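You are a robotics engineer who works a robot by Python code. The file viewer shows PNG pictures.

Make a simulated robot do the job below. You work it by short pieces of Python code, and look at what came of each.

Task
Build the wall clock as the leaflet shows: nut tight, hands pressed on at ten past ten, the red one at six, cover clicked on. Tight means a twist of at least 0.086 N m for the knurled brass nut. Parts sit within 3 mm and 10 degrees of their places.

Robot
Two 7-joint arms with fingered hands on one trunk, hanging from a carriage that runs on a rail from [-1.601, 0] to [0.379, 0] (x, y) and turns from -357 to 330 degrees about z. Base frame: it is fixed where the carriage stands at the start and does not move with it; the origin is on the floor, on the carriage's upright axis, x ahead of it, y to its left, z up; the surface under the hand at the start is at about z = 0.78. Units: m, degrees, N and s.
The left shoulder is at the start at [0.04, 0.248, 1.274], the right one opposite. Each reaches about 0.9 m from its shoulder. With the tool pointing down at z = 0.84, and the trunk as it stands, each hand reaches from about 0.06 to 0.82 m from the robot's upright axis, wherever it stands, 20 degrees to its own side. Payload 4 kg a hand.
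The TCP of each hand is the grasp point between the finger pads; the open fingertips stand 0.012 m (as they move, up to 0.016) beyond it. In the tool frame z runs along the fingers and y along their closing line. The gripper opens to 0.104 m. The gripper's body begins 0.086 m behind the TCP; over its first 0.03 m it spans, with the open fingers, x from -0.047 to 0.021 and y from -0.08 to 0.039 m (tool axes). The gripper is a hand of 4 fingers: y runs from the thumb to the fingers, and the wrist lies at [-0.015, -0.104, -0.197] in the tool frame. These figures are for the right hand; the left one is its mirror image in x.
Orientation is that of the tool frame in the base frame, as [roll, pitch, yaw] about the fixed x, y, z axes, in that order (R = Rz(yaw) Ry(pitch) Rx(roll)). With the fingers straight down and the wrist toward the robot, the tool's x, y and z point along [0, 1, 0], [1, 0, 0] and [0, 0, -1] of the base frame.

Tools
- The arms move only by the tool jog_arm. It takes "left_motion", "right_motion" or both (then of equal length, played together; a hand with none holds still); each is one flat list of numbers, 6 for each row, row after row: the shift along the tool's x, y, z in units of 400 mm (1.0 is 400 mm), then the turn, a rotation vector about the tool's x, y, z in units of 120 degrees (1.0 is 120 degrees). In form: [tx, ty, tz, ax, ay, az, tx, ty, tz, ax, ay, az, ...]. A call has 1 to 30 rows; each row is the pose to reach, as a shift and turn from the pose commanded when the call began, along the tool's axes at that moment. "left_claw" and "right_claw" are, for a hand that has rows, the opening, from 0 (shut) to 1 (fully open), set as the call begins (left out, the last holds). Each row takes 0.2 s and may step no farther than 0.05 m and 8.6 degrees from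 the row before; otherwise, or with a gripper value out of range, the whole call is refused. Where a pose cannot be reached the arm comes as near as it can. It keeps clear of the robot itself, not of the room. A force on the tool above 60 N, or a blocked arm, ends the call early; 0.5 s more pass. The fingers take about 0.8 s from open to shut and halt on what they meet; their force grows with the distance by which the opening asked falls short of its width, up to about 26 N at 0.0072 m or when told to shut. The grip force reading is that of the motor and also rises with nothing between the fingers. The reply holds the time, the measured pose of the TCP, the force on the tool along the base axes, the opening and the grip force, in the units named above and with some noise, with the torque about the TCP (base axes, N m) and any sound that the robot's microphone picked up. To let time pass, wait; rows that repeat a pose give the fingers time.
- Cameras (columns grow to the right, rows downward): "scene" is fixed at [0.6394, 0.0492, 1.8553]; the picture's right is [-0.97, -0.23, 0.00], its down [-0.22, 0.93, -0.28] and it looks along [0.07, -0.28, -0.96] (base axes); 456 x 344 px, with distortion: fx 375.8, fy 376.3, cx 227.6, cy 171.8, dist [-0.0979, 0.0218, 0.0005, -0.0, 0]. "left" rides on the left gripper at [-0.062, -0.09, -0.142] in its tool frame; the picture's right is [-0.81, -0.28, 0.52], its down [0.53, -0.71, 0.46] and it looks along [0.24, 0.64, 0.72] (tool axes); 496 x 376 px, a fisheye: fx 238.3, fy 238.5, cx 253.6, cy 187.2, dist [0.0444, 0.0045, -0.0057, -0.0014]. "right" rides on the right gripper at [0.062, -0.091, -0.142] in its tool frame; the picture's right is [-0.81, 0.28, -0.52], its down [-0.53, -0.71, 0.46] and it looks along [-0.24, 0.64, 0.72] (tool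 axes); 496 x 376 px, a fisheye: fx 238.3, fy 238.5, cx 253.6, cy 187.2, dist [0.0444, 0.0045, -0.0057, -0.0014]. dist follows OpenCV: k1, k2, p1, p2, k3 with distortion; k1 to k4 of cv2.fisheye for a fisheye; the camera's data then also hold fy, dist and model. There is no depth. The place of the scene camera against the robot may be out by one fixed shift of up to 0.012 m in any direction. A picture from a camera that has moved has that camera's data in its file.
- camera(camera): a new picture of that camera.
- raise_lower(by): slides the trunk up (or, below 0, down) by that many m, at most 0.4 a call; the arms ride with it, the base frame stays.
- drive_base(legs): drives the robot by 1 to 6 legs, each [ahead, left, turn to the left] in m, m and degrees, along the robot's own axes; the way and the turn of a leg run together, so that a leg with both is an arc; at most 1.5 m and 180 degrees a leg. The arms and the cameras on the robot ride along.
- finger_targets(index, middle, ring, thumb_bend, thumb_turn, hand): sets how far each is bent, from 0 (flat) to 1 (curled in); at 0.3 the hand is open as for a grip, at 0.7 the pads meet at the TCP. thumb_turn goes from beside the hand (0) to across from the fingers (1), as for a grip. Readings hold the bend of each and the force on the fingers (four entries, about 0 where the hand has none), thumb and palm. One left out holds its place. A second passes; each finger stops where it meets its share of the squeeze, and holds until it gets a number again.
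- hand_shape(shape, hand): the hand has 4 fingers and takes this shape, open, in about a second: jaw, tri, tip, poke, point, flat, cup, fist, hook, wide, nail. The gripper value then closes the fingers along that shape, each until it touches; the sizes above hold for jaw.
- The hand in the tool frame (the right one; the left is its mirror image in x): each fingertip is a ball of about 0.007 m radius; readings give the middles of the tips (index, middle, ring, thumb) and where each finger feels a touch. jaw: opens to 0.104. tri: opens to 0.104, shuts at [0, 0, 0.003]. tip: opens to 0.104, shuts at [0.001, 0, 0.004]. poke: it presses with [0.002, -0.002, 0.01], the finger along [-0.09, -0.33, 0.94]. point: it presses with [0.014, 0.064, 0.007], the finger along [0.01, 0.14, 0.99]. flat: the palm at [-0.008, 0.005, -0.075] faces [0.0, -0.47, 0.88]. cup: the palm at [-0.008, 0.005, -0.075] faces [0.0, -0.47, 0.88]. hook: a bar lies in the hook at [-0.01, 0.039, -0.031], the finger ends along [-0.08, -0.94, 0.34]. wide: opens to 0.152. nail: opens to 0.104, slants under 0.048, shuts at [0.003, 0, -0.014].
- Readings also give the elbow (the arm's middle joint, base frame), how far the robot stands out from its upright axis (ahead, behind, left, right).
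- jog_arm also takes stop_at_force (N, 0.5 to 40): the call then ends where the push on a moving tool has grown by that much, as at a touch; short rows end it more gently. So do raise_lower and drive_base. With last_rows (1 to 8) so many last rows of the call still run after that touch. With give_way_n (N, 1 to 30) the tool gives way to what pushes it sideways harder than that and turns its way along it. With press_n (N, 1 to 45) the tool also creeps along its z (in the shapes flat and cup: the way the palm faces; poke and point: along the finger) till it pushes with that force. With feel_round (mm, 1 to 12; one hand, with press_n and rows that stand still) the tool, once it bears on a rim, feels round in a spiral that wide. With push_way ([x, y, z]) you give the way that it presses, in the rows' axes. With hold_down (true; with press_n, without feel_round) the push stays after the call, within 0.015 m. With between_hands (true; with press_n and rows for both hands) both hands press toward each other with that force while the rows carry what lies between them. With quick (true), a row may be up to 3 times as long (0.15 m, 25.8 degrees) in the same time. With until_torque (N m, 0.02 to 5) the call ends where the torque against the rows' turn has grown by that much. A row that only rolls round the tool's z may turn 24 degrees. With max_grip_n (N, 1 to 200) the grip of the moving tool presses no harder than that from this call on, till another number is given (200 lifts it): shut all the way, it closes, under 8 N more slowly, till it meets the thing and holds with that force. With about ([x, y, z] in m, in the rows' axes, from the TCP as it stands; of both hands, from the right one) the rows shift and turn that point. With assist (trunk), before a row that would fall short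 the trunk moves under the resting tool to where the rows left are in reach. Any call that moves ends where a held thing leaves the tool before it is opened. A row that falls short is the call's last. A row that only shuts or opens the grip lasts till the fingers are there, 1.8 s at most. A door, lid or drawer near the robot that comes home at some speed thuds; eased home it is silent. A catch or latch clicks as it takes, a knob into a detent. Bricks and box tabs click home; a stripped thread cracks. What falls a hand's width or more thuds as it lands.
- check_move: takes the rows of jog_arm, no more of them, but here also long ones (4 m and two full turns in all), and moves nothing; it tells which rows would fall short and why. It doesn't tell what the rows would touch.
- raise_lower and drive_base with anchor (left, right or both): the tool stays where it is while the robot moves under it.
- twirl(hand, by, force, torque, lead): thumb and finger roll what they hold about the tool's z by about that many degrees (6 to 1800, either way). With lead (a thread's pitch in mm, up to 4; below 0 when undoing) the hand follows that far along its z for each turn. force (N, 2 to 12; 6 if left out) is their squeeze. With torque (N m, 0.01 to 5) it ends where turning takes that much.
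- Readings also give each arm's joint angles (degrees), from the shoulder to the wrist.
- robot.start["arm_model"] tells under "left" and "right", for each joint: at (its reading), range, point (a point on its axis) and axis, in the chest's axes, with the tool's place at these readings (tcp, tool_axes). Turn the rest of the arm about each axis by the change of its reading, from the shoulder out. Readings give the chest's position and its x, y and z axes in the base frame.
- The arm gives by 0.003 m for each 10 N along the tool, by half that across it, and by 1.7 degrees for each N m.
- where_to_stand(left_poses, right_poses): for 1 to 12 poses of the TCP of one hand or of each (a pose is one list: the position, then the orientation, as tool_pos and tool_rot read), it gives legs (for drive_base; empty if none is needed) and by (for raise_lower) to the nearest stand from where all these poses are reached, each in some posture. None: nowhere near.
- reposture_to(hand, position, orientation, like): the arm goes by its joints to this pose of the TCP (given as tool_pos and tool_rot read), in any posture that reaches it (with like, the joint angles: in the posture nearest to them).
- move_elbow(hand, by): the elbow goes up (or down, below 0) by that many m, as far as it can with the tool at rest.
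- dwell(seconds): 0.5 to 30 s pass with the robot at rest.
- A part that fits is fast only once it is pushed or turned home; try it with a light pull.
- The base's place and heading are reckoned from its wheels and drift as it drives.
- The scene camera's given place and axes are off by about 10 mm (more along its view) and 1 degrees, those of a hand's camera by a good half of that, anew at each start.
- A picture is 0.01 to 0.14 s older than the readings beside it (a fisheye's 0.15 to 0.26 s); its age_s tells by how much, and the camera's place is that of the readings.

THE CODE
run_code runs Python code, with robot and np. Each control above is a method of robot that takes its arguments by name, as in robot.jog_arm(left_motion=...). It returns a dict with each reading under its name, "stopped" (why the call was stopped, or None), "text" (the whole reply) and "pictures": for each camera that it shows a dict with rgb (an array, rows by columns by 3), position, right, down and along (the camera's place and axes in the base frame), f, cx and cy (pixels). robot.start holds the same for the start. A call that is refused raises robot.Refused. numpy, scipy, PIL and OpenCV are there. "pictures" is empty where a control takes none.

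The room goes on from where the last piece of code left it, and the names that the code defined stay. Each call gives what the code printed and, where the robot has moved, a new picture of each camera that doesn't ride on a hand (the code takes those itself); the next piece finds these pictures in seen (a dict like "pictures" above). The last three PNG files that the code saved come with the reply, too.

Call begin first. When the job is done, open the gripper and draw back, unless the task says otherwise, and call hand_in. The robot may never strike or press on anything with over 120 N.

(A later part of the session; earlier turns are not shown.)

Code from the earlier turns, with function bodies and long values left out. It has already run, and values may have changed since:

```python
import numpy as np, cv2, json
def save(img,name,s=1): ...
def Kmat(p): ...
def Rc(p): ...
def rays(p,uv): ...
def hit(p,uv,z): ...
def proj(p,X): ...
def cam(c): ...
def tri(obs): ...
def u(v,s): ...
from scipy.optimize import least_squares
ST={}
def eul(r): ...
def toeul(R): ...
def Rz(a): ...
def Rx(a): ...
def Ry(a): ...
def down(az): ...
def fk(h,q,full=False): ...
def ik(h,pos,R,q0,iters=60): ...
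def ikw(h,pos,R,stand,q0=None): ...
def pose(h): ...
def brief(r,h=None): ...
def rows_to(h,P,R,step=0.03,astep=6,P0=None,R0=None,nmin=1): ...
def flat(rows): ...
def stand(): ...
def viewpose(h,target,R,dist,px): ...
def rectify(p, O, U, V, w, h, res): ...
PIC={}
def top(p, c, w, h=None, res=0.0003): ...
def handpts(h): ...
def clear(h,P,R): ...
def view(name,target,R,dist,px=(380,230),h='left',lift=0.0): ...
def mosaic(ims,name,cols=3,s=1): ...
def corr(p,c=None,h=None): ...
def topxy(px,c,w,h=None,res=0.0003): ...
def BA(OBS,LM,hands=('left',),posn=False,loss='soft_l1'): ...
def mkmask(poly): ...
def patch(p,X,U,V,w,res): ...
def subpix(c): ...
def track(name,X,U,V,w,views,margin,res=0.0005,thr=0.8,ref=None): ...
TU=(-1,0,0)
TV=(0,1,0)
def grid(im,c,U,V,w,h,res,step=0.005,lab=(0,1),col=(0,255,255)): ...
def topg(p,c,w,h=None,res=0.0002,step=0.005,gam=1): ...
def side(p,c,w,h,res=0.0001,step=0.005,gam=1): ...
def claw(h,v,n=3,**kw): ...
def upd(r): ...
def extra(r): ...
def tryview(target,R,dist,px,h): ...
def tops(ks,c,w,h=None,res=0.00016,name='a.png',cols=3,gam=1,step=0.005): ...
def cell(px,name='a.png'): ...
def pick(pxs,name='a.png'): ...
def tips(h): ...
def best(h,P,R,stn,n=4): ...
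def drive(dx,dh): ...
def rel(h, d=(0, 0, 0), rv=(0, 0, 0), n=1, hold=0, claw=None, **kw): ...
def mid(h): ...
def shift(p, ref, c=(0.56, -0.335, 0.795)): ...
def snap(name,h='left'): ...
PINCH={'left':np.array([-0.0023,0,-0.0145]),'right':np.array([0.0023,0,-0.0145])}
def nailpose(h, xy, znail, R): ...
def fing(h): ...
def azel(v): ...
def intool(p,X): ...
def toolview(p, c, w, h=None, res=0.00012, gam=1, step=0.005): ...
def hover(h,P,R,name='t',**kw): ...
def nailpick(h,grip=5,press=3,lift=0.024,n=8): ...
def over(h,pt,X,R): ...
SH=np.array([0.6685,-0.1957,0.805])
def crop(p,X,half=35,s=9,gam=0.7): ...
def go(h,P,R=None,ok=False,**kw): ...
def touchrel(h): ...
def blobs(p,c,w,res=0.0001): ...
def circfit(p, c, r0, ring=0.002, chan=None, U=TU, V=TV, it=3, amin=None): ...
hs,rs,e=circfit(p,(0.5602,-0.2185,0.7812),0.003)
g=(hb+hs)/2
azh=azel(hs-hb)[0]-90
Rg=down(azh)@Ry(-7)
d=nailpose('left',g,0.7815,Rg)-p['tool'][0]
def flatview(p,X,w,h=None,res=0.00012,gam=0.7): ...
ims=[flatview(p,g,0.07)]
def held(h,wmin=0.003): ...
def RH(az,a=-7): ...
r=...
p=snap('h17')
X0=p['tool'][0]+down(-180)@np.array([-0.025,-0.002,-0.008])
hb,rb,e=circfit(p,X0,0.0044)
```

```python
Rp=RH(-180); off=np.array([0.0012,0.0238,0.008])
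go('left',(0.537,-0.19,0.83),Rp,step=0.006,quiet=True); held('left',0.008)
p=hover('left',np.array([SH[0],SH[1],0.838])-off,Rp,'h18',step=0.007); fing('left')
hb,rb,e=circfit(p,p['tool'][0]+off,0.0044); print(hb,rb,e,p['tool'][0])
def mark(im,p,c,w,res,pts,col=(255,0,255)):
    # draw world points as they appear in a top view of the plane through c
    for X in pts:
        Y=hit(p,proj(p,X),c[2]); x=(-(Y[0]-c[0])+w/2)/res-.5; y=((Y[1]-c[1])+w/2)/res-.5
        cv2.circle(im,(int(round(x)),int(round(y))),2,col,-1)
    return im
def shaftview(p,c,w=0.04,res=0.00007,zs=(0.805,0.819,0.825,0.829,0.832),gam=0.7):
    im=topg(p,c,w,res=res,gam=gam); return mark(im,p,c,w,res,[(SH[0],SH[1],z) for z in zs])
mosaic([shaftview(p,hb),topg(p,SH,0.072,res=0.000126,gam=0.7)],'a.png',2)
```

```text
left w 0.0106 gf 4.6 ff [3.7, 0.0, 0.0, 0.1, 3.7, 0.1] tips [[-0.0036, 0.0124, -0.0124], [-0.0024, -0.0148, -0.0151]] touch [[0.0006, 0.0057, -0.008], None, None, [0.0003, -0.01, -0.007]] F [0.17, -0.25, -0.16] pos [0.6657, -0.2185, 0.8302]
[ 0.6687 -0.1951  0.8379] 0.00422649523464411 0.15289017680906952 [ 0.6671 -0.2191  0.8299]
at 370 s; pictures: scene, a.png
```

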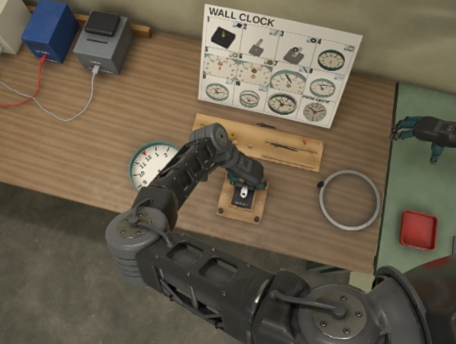

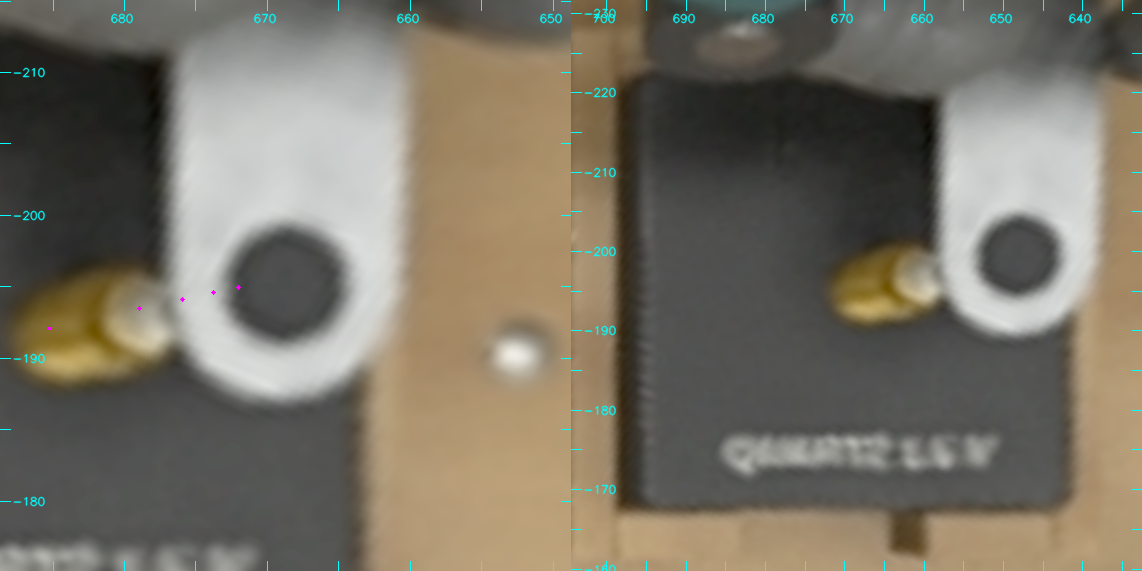

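```python
SH=np.array([0.6685,-0.1952,0.805])
ims=[]
for dz in [-0.007,-0.005,-0.003]:
    rel('left',(0,0,dz),n=4,hold=3); fing('left'); p=snap('t'); c=p['tool'][0]+off; print(c); ims.append(shaftview(p,c,0.03,0.000065))
mosaic(ims,'a.png',3)
```

```text
left w 0.0106 gf 4.0 ff [3.7, 0.1, 0.0, 0.0, 3.7, 0.1] tips [[-0.0036, 0.0124, -0.0124], [-0.0024, -0.0148, -0.0151]] touch [[0.001, 0.0058, -0.0078], None, None, [0.001, -0.0101, -0.0067]] F [-0.22, -0.03, -0.02] pos [0.6668, -0.2188, 0.8235]
[ 0.6679 -0.1945  0.8311]
   left w 0.0106 gf 4.0 ff [3.7, 0.0, 0.1, 0.0, 3.8, 0.0] tips [[-0.0036, 0.0124, -0.0124], [-0.0024, -0.0148, -0.0151]] touch [[0.0009, 0.0062, -0.0083], None, None, [0.0005, -0.0099, -0.0059]] F [0.23, -0.16, 0.12] pos [0.6664, -0.2185, 0.8174]
[ 0.6673 -0.1942  0.8257]
   left w 0.0106 gf 4.5 ff [3.7, 0.0, 0.1, 0.0, 3.8, 0.1] tips [[-0.0036, 0.0124, -0.0124], [-0.0024, -0.0148, -0.0151]] touch [[0.0014, 0.0062, -0.0077], None, None, [0.001, -0.01, -0.007]] F [0.32, 0.15, 0.29] pos [0.6657, -0.2184, 0.8156]
[ 0.6675 -0.1946  0.8232]
at 374 s; pictures: scene, a.png
```

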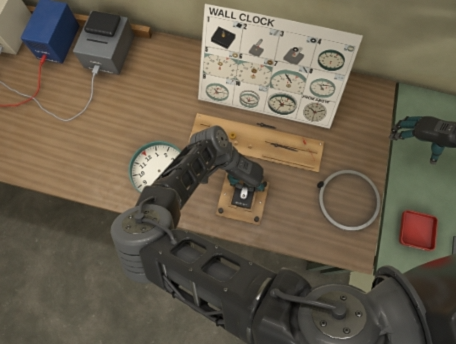

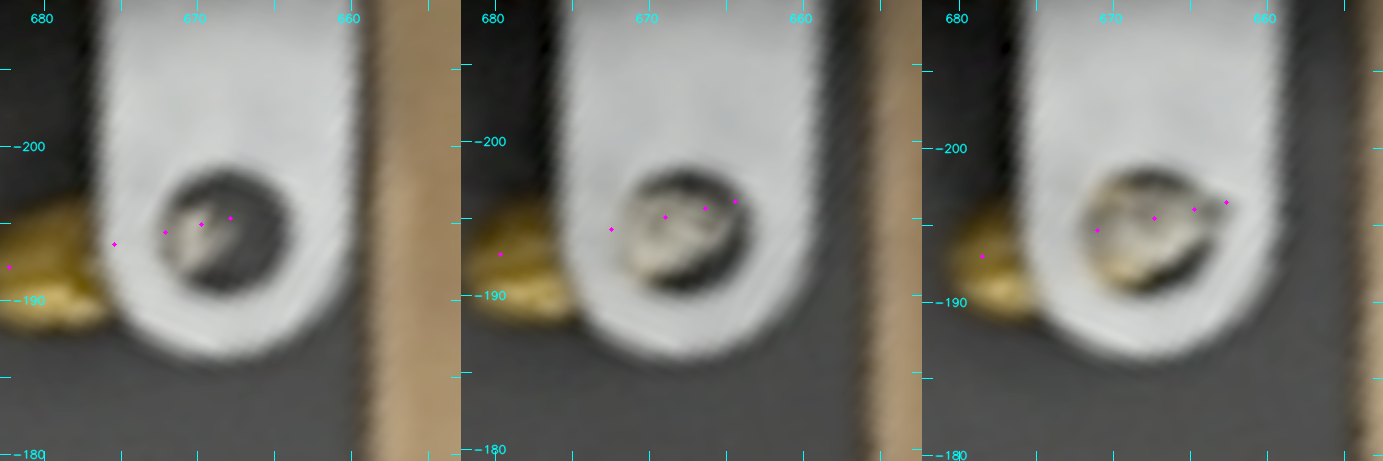

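```python
ims=[]
for d in [(0.0007,-0.0002,-0.002),(0,0,-0.002),(0,0,-0.003)]:
    r=rel('left',d,n=4,hold=3); fing('left'); p=snap('t'); c=p['tool'][0]+off; print(c); ims.append(shaftview(p,c,0.03,0.000065))
    if r['stopped']: break
mosaic(ims,'a.png',3)
```

```text
left w 0.0106 gf 3.8 ff [3.8, 0.0, 0.0, 0.0, 3.8, 0.1] tips [[-0.0036, 0.0124, -0.0124], [-0.0024, -0.0148, -0.0151]] touch [[0.0004, 0.0059, -0.0075], None, None, [0.0012, -0.0098, -0.0073]] F [-0.32, -0.19, -0.33] pos [0.6666, -0.219, 0.813]
[ 0.6683 -0.1955  0.8217]
   left w 0.0106 gf 3.9 ff [3.7, 0.0, 0.0, 0.0, 3.9, 0.0] tips [[-0.0036, 0.0124, -0.0124], [-0.0024, -0.0148, -0.0151]] touch [[0.0008, 0.0056, -0.0081], None, None, [0.0009, -0.0103, -0.0065]] F [-0.05, -0.05, -0.01] pos [0.6667, -0.2198, 0.8117]
[ 0.6681 -0.1951  0.8193]
   left w 0.0106 gf 3.7 ff [3.8, 0.0, 0.0, 0.0, 3.9, 0.0] tips [[-0.0036, 0.0124, -0.0124], [-0.0024, -0.0148, -0.0151]] touch [[0.0008, 0.0051, -0.0075], None, None, [0.0019, -0.0101, -0.0071]] F [-0.25, -0.12, -0.3] pos [0.6666, -0.2198, 0.8084]
[ 0.6684 -0.1957  0.8165]
at 379 s; pictures: scene, a.png
```

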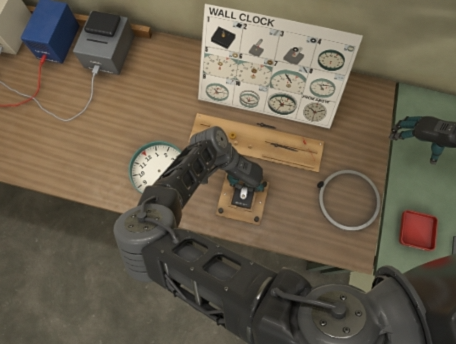

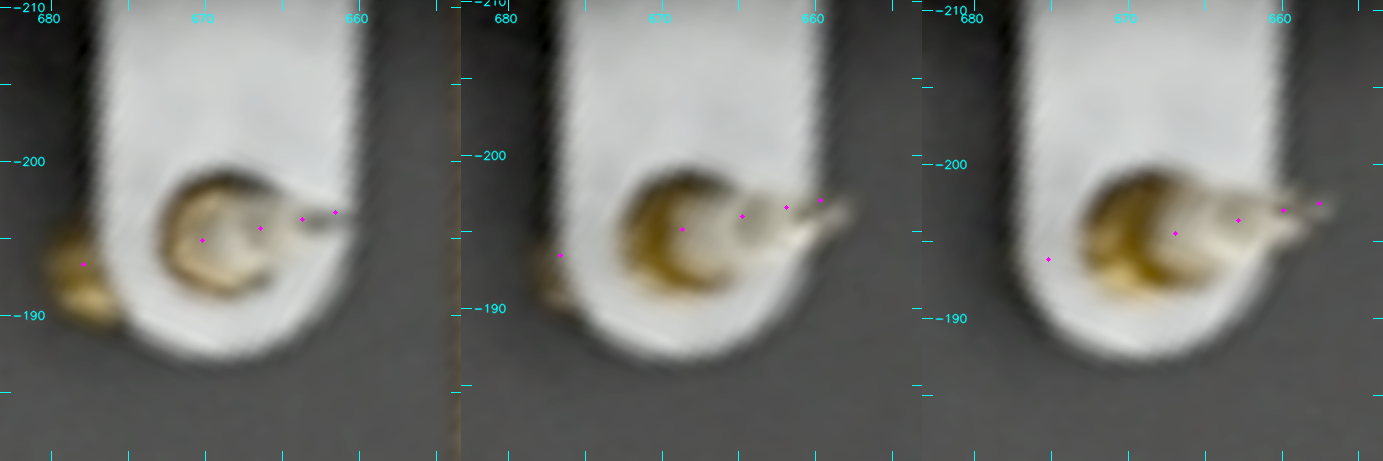

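```python
r=rel('left',(0,0.0002,-0.014),n=14,stop_at_force=1.8); fing('left')
p=snap('h19'); print(p['tool'][0]+off)
r=claw('left',0.24,5); fing('left')
r=rel('left',(0,0,0.035),n=5)
view('h20',SH,down(-150),0.21,(370,230))
view('h21',SH,down(-70),0.21,(370,230))
tops(['h19','h20','h21'],SH+[0,-0.012,0.001],0.09,res=0.00018,gam=0.7)
```

```text
>> [t=381.1] stopped in row 10 (left hand): the force on the tool changed by as much as was asked; the commanded pose now lies on the row's line, as far along as the tool got
   left w 0.0105 gf 4.3 ff [4.2, 0.0, 0.0, 0.1, 4.9, 0.0] tips [[-0.0036, 0.0124, -0.0124], [-0.0024, -0.0148, -0.0151]] touch [[0.001, 0.0071, -0.0077], None, None, [0.0012, -0.0101, -0.0068]] F [0.6, 0.6, 0.2] pos [0.6682, -0.2203, 0.7998]
[ 0.669  -0.1958  0.8076]
   left w 0.0241 gf 0.0 ff [0.0, 0.0, 0.0, 0.1, 0.0, 0.0] tips [[-0.0028, 0.0189, -0.0122], [-0.0015, -0.0199, -0.0147]] touch None F [-0.09, 0.01, 0.09] pos [0.6681, -0.2203, 0.7997]
h20 [ 0.6861 -0.2738  0.8611] (0.059, 0.129) 0.0 55
h21 [ 0.7489 -0.1915  0.8611] (0.059, 0.196) 0.0 30
at 390 s; pictures: scene, a.png
```

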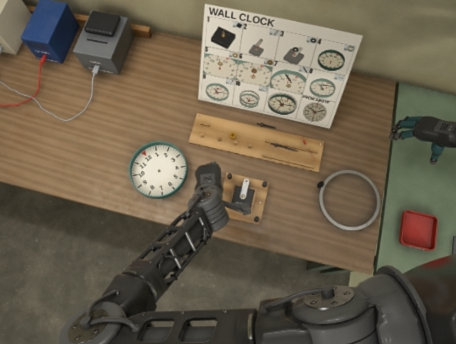

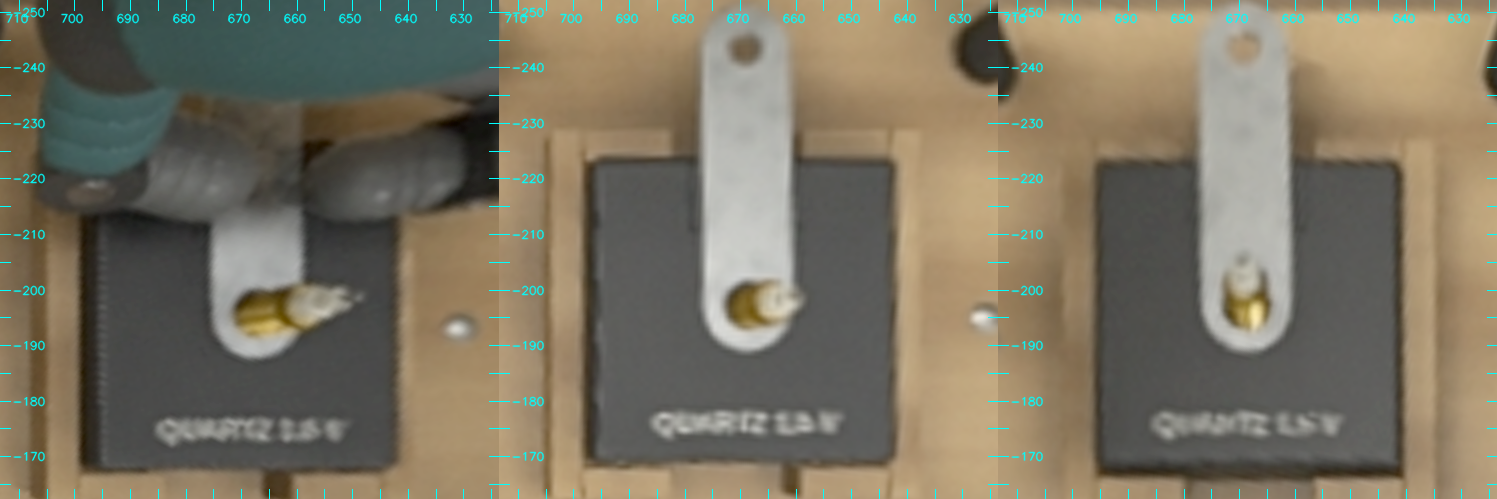

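```python
go('left',(0.74,-0.25,0.89),down(-120),quiet=True)
view('h22',SH+[0,-0.01,0],down(-140)@Rx(-35)@Ry(15),0.22,(350,200))
p=PIC['h22']; print(p['position'])
save(p['rgb'],'a.png',2)
c=SH+[0.008,-0.015,0.005]; U=(0,1,0);V=(0,0,-1)
im=rectify(p,c,U,V,0.10,0.06,0.00008); save(grid((255*(im/255.)**0.7).astype(np.uint8),c,U,V,0.1,0.06,0.00008),'b.png')
tops(['h20','h21','h22'],SH+[0,-0.02,0.0015],0.075,res=0.00015,gam=0.7,name='c.png')
```

```text
h22 [ 0.7437 -0.2201  0.8584] (0.02, 0.199) 0.0 41
[ 0.7912 -0.059   0.9065]
at 395 s; pictures: scene, a.png, b.png, c.png
```

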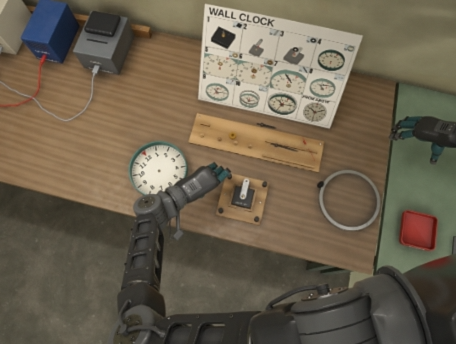

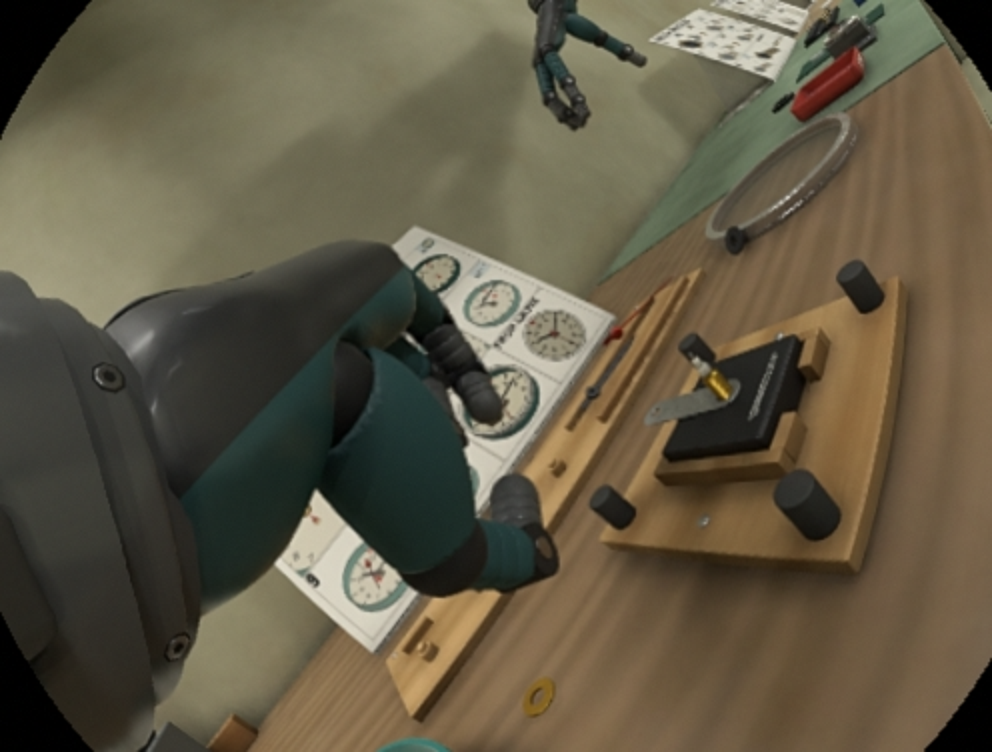

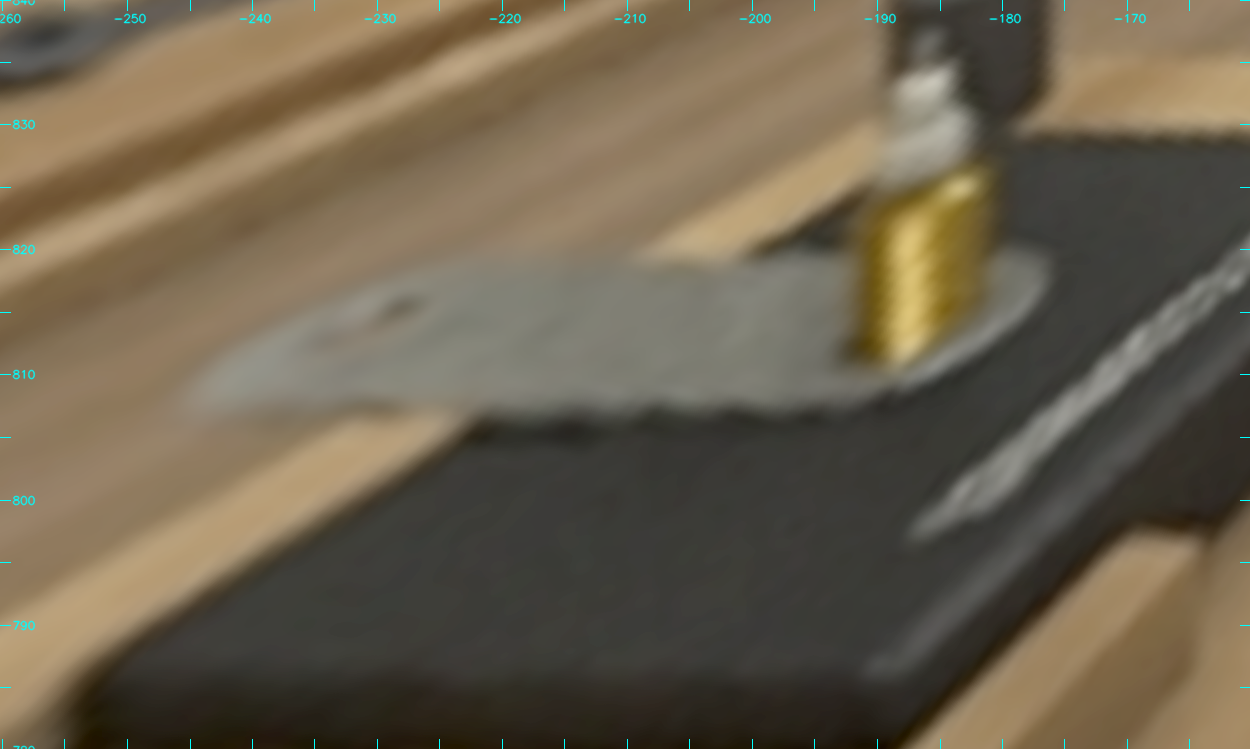

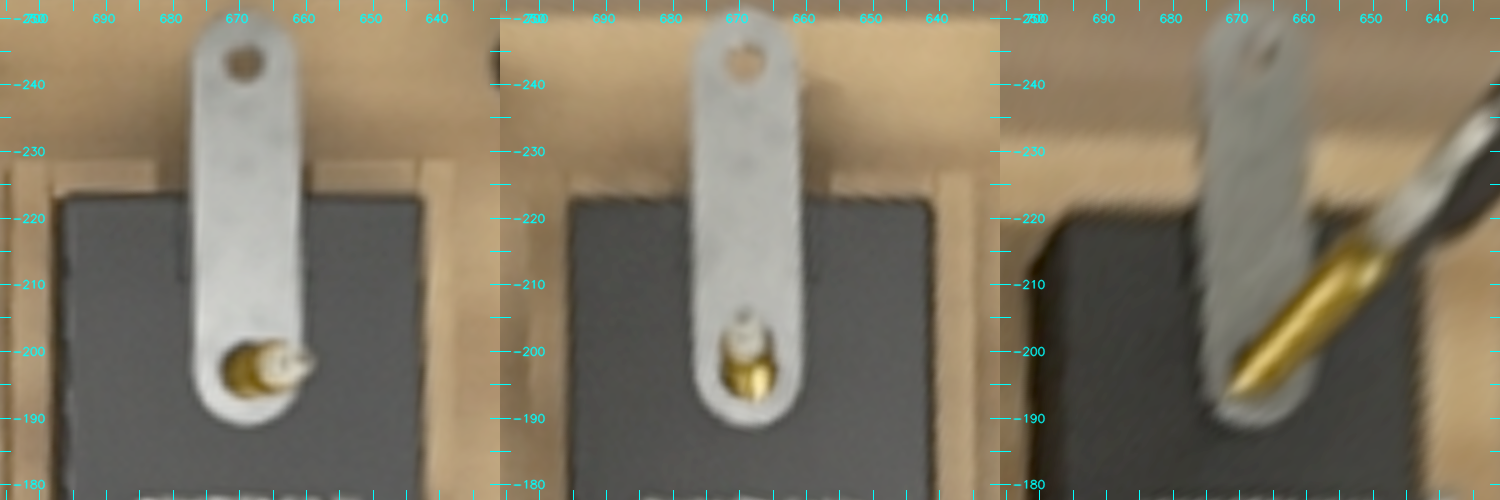

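```python
go('left',(0.72,-0.22,0.91),down(-110),quiet=True)
RB=np.array([0.456,-0.289,0.79])
view('k1',RB,down(-70),0.22,(380,230),lift=0.0); print(ST['left_joint angles'])
view('k2',RB,down(-70)@Rx(-20),0.24,(390,170)); print(ST['left_joint angles'])
view('k3',RB,down(-130),0.24,(330,200)); print(ST['left_joint angles'])
ks=[k for k in ['k1','k2','k3'] if k in PIC]
tops(ks,RB,0.06,res=0.00012,gam=0.6)
mosaic([PIC[k]['rgb'] for k in ks],'b.png',3)
mosaic([side(PIC[k],RB,0.06,0.05,res=0.00012,gam=0.6) for k in ks],'c.png',3)
```

```text
k1 [ 0.5447 -0.2839  0.8563] (0.054, 0.115) 0.0 28
[7.6, 39.7, -57.2, 115.6, -4.5, -64.1, 60.6]
k2 [ 0.5607 -0.2112  0.8432] (0.019, 0.183) 0.0 26
skip
[7.6, 39.7, -57.2, 115.6, -4.5, -64.1, 60.6]
k3 [ 0.5199 -0.3072  0.8568] (0.055, 0.089) 0.0 38
[37.6, 46.6, -80.9, 105.5, 51.0, -35.3, -6.9]
at 402 s; pictures: scene, a.png, b.png, c.png
```

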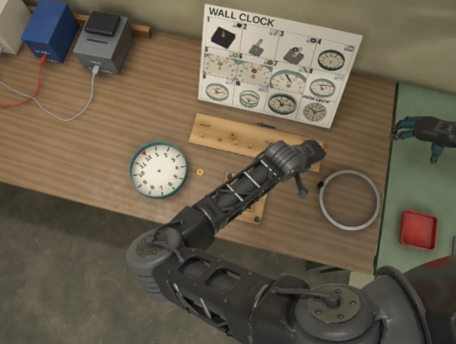

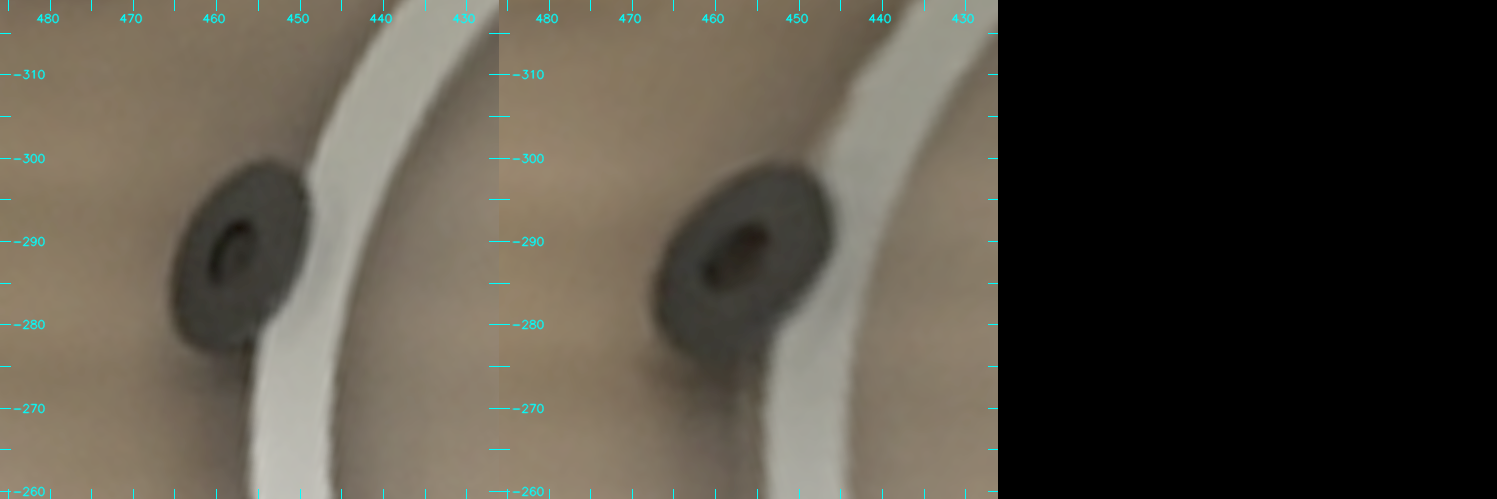

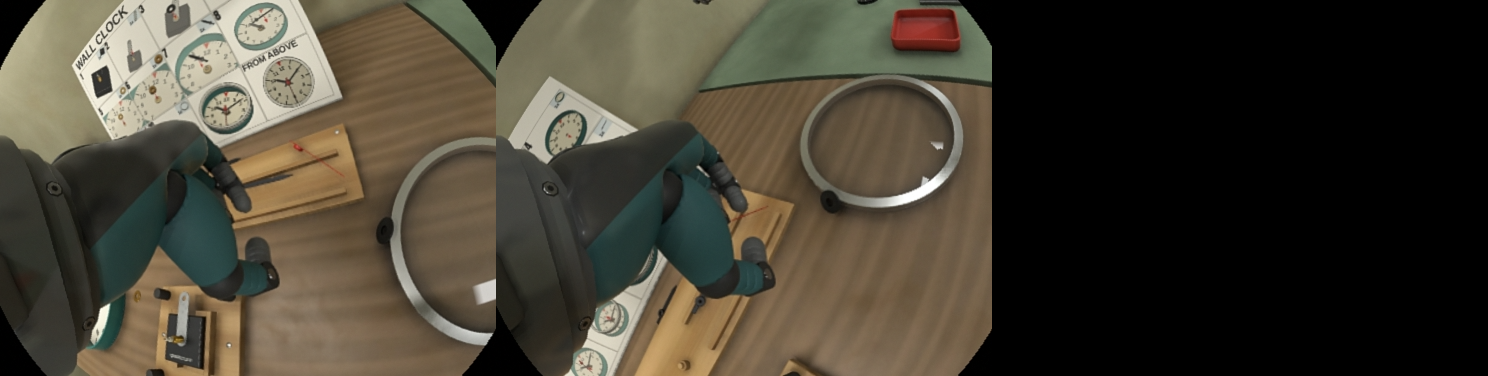

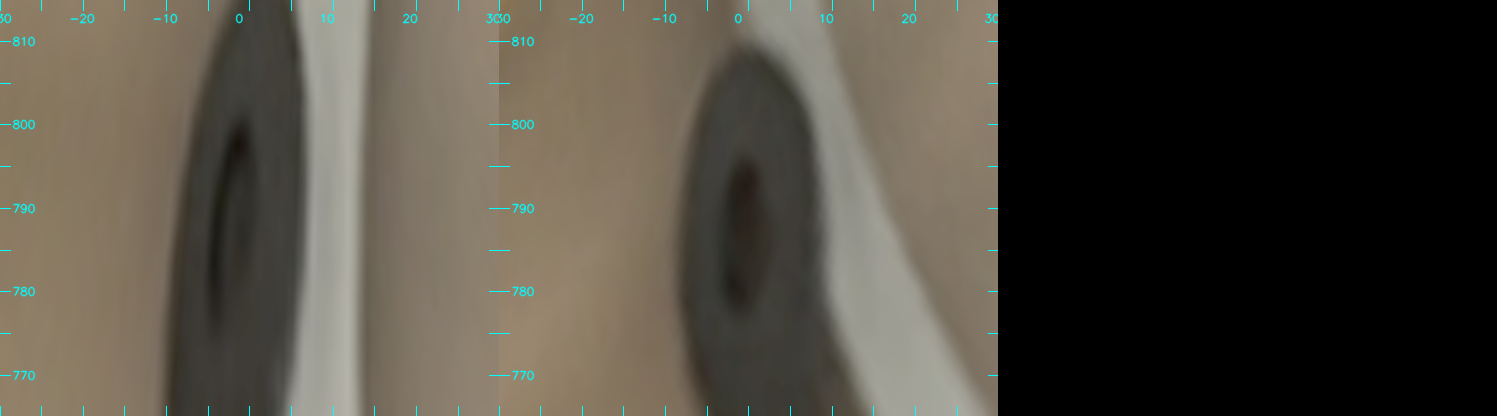

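```python
tops(['k1','k3','r0','rb1'],(0.365,-0.265,0.795),0.24,res=0.0004,cols=2,step=0.01)
mosaic([side(PIC[k],(0.456,-0.288,0.79),0.06,0.05,res=0.00012,gam=0.6) for k in ['h22','touch','h13']],'c.png',3)
```

```text
at 402 s; pictures: a.png, c.png
```

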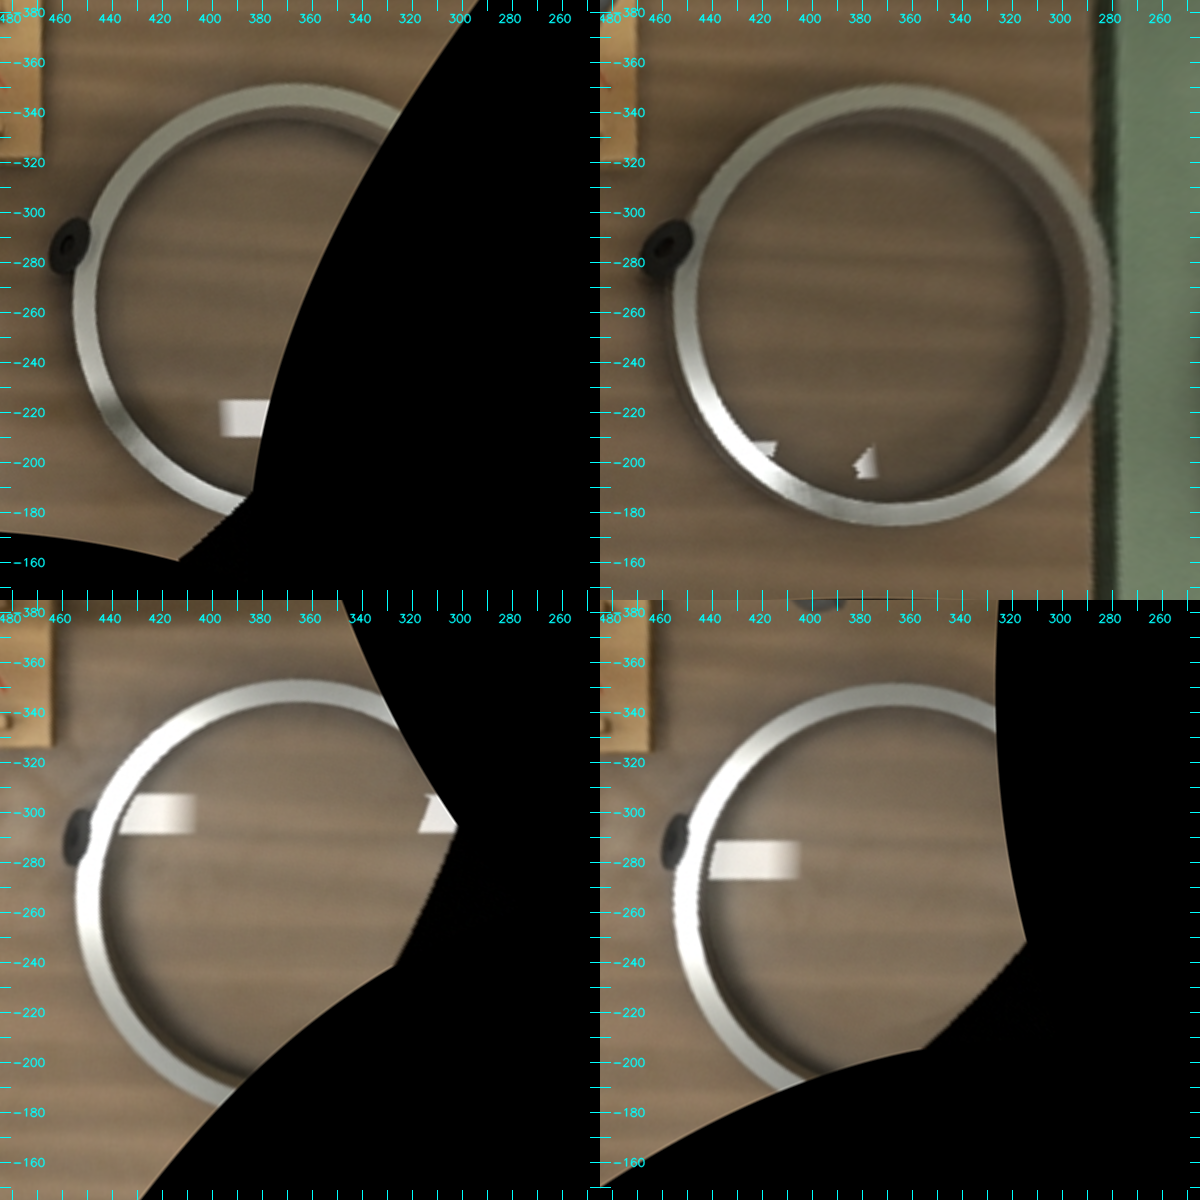

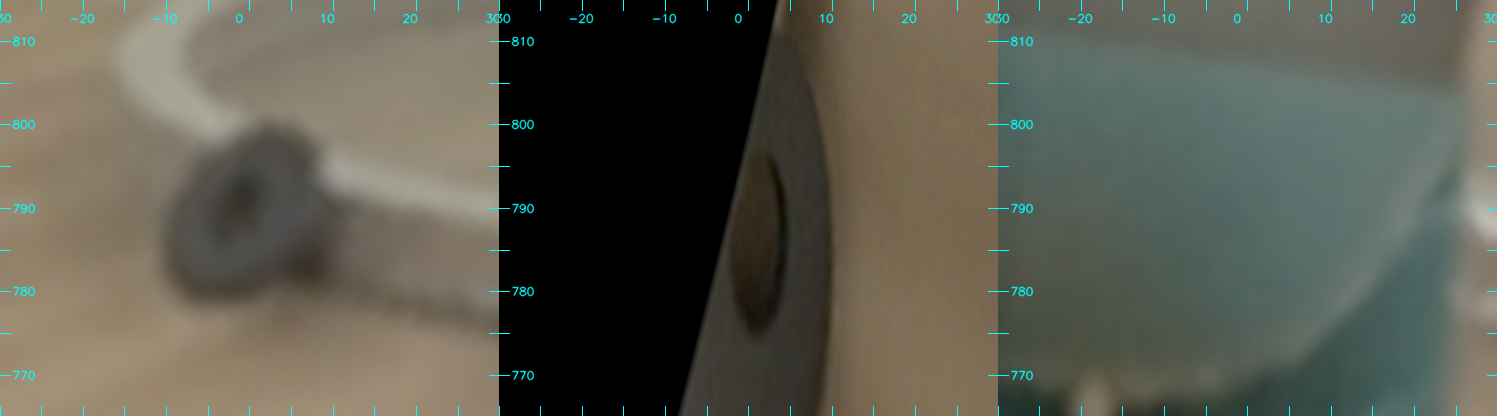

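```python
COV=np.array([0.3675,-0.2635,0.795])
RB=np.array([0.4578,-0.2885,0.790])
Rg=down(-106)@Ry(-20)
def pinchpose(h,X,R): return np.array(X,float)-R@PINCH[h]
go('left',pinchpose('left',RB+[0.01,0,0.05],Rg),Rg,claw=0.32,quiet=True); print(ST['left_joint angles'])
p=hover('left',pinchpose('left',RB+[0.0,0,0.022],Rg),Rg,'k4'); fing('left')
save(p['rgb'],'a.png',2)
n=np.array([np.cos(np.radians(-16))*np.sin(np.radians(62)),np.sin(np.radians(-16))*np.sin(np.radians(62)),np.cos(np.radians(62))])
U=np.array([np.cos(np.radians(74)),np.sin(np.radians(74)),0]); V=np.cross(U,n)
ims=[grid((255*(rectify(PIC[k],RB,U,V,0.04,0.04,0.0001)/255.)**0.6).astype(np.uint8),(0,0,0),(1,0,0),(0,1,0),0.04,0.04,0.0001) for k in ['k1','k3','k4','h22']]
mosaic(ims,'b.png',4)
```

```text
[24.1, 43.0, -73.1, 102.0, 47.3, -29.7, 17.1]
   left w 0.032 gf 0.1 ff [0.0, 0.0, 0.0, 0.0, 0.1, 0.1] tips [[-0.002, 0.0242, -0.0125], [-0.0018, -0.0236, -0.0155]] touch None F [-0.11, 0.0, 0.36] pos [0.4559, -0.2866, 0.7951]
at 405 s; pictures: scene, a.png, b.png
```

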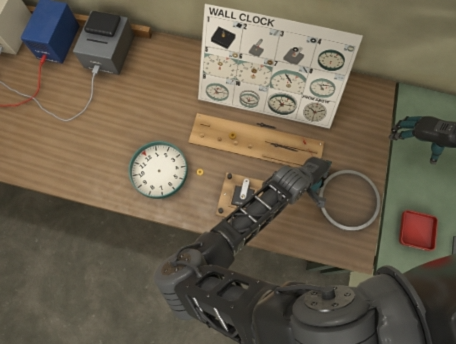

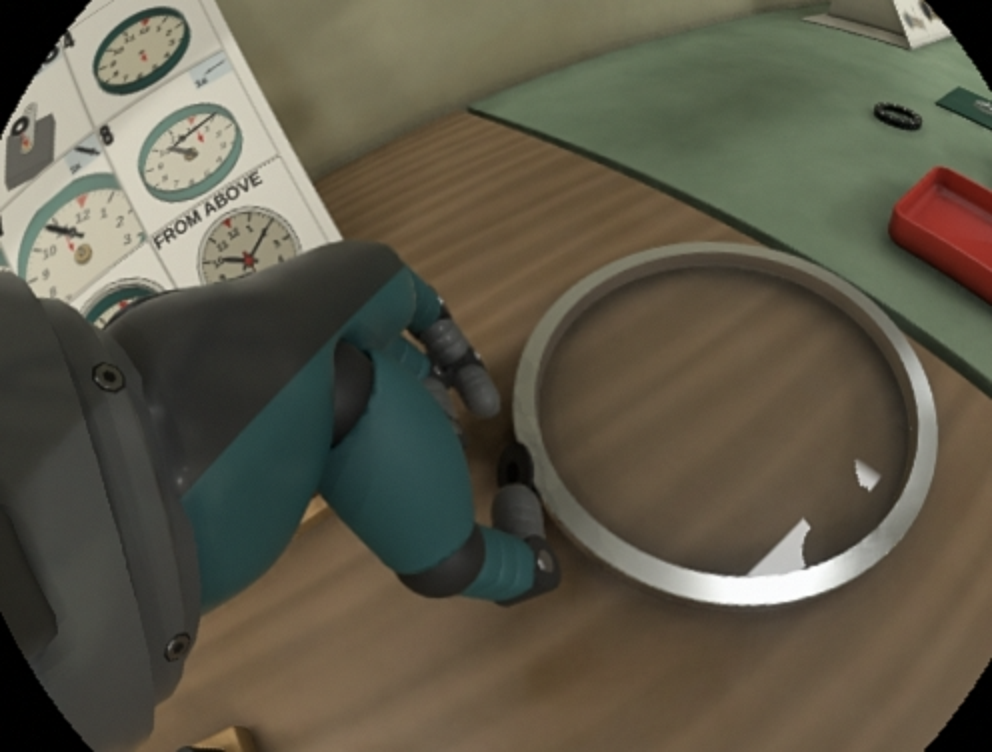

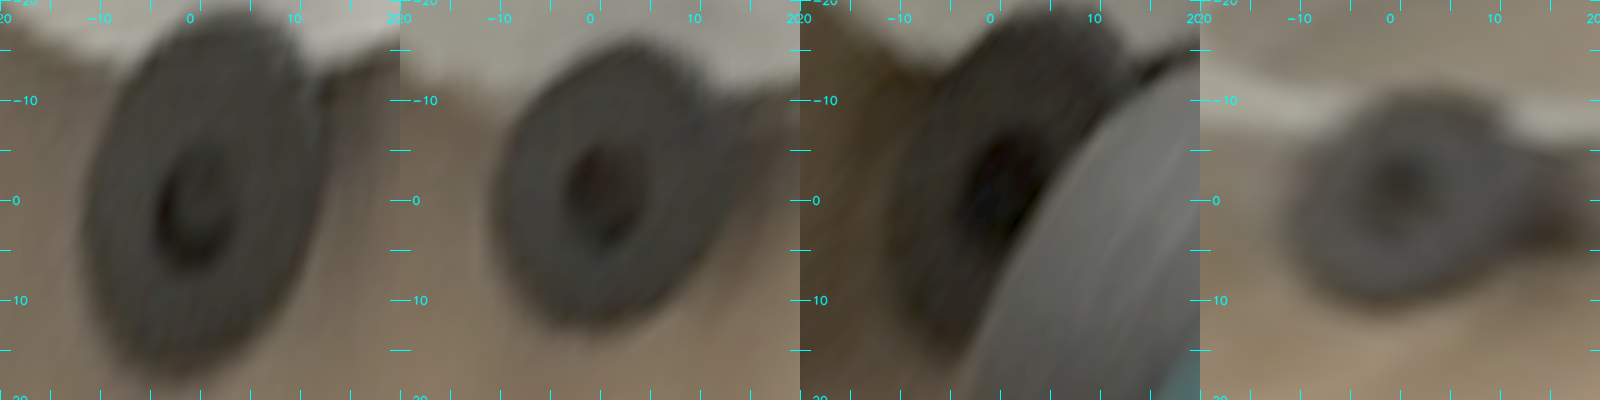

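```python
d=pinchpose('left',RB+[0.0005,0,-0.0005],Rg)-PIC['k4']['tool'][0]; print(d)
r=rel('left',d*[1,1,0]+[0,0,-0.006],n=3)
r=rel('left',(0,0,d[2]+0.006),n=10,stop_at_force=2.2); fing('left')
a=snap('t')
r=claw('left',0.0,8,max_grip_n=4); fing('left'); b=snap('t')
ims=[crop(q,q['tool'][0]+q['tool'][1]@PINCH['left'],40,6) for q in (a,b)]
if ST['left_grip_width']>0.012:
    r=rel('left',(0.006,-0.002,0.008),n=3,hold=2); fing('left'); q=snap('t'); ims.append(crop(q,q['tool'][0]+q['tool'][1]@PINCH['left'],40,6))
mosaic(ims,'a.png',3)
```

```text
[-0.0005 -0.0004 -0.0207]
   left w 0.032 gf 0.1 ff [0.0, 0.1, 0.0, 0.1, 0.0, 0.0] tips [[-0.002, 0.0242, -0.0125], [-0.0018, -0.0236, -0.0155]] touch None F [-0.7, 0.0, 0.5] pos [0.4554, -0.2881, 0.7761]
   left w 0.0159 gf 4.1 ff [4.5, 0.0, 0.1, 0.0, 4.5, 0.1] tips [[-0.0033, 0.0144, -0.0131], [-0.0024, -0.0178, -0.016]] touch [[-0.0037, 0.0089, -0.0119], None, None, [-0.004, -0.0129, -0.0115]] F [0.2, -0.07, 0.34] pos [0.4555, -0.2882, 0.7763]
   left w 0.0167 gf 2.6 ff [2.0, 0.1, 0.0, 0.0, 4.3, 0.0] tips [[-0.0031, 0.0133, -0.0135], [-0.0032, -0.019, -0.0159]] touch [[-0.0038, 0.0078, -0.0131], None, None, [-0.0026, -0.0143, -0.0097]] F [-0.19, 0.08, 0.05] pos [0.4628, -0.2909, 0.7851]
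at 412 s; pictures: scene, a.png
```

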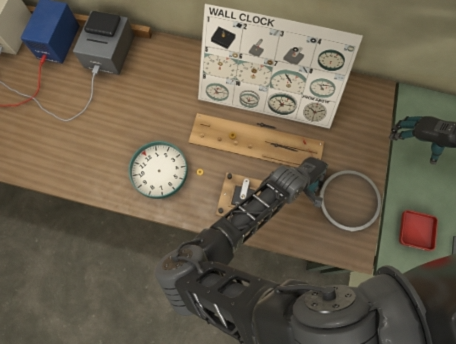

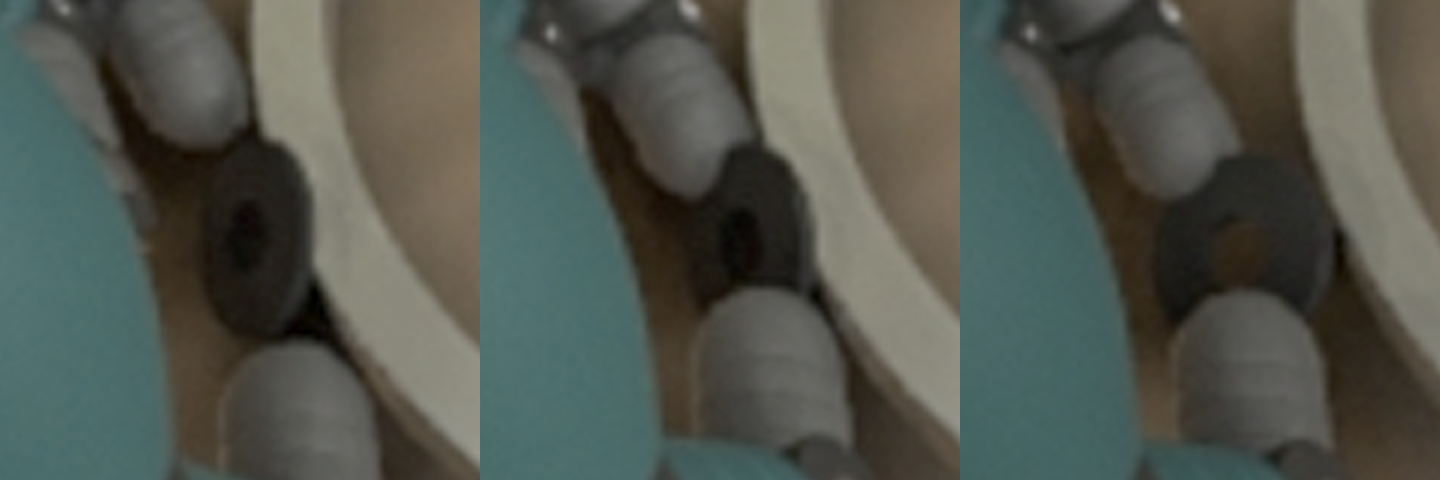

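```python
R1=down(-95)@Ry(-7)
go('left',nailpose('left',(0.50,-0.265),0.792,Rg),Rg,step=0.007,quiet=True); fing('left'); held('left',0.01)
go('left',nailpose('left',(0.54,-0.225),0.787,R1),R1,step=0.007,astep=2,quiet=True); fing('left')
a=snap('t')
r=rel('left',(0,0,-0.010),n=10,stop_at_force=1.8); fing('left')
r=claw('left',0.32,6); b=snap('t')
r=rel('left',(0,0,0.012),n=3,hold=3); c=snap('k5')
mosaic([crop(q,q['tool'][0]+q['tool'][1]@PINCH['left'],40,6) for q in (a,b,c)],'a.png',3)
tops(['k5'],(0.54,-0.225,0.783),0.06,res=0.0001,name='b.png',cols=1,gam=0.7)
```

```text
left w 0.0167 gf 3.0 ff [2.0, 0.1, 0.0, 0.2, 4.5, 0.0] tips [[-0.0031, 0.0133, -0.0135], [-0.0032, -0.019, -0.0159]] touch [[-0.003, 0.0075, -0.0133], None, None, [-0.0029, -0.0142, -0.0093]] F [0.4, 0.4, -0.3] pos [0.4968, -0.2627, 0.7844]
   left w 0.0167 gf 3.1 ff [2.1, 0.0, 0.0, 0.1, 4.6, 0.1] tips [[-0.0031, 0.0133, -0.0135], [-0.0032, -0.019, -0.0159]] touch [[-0.0031, 0.0084, -0.0128], None, None, [-0.003, -0.0139, -0.009]] F [-0.1, 0.2, 0.5] pos [0.5408, -0.2263, 0.7797]
   >> [t=418.2] stopped in row 9 (left hand): the force on the tool changed by as much as was asked; the commanded pose now lies on the row's line, as far along as the tool got
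   left w 0.0168 gf 3.5 ff [3.0, 0.1, 0.0, 0.0, 4.8, 0.0] tips [[-0.0031, 0.0133, -0.0135], [-0.0032, -0.019, -0.0159]] touch [[-0.0033, 0.0096, -0.0119], None, None, [-0.0037, -0.0142, -0.0083]] F [0.4, -0.2, 1.1] pos [0.539, -0.2265, 0.7728]
at 422 s; pictures: scene, a.png, b.png
```

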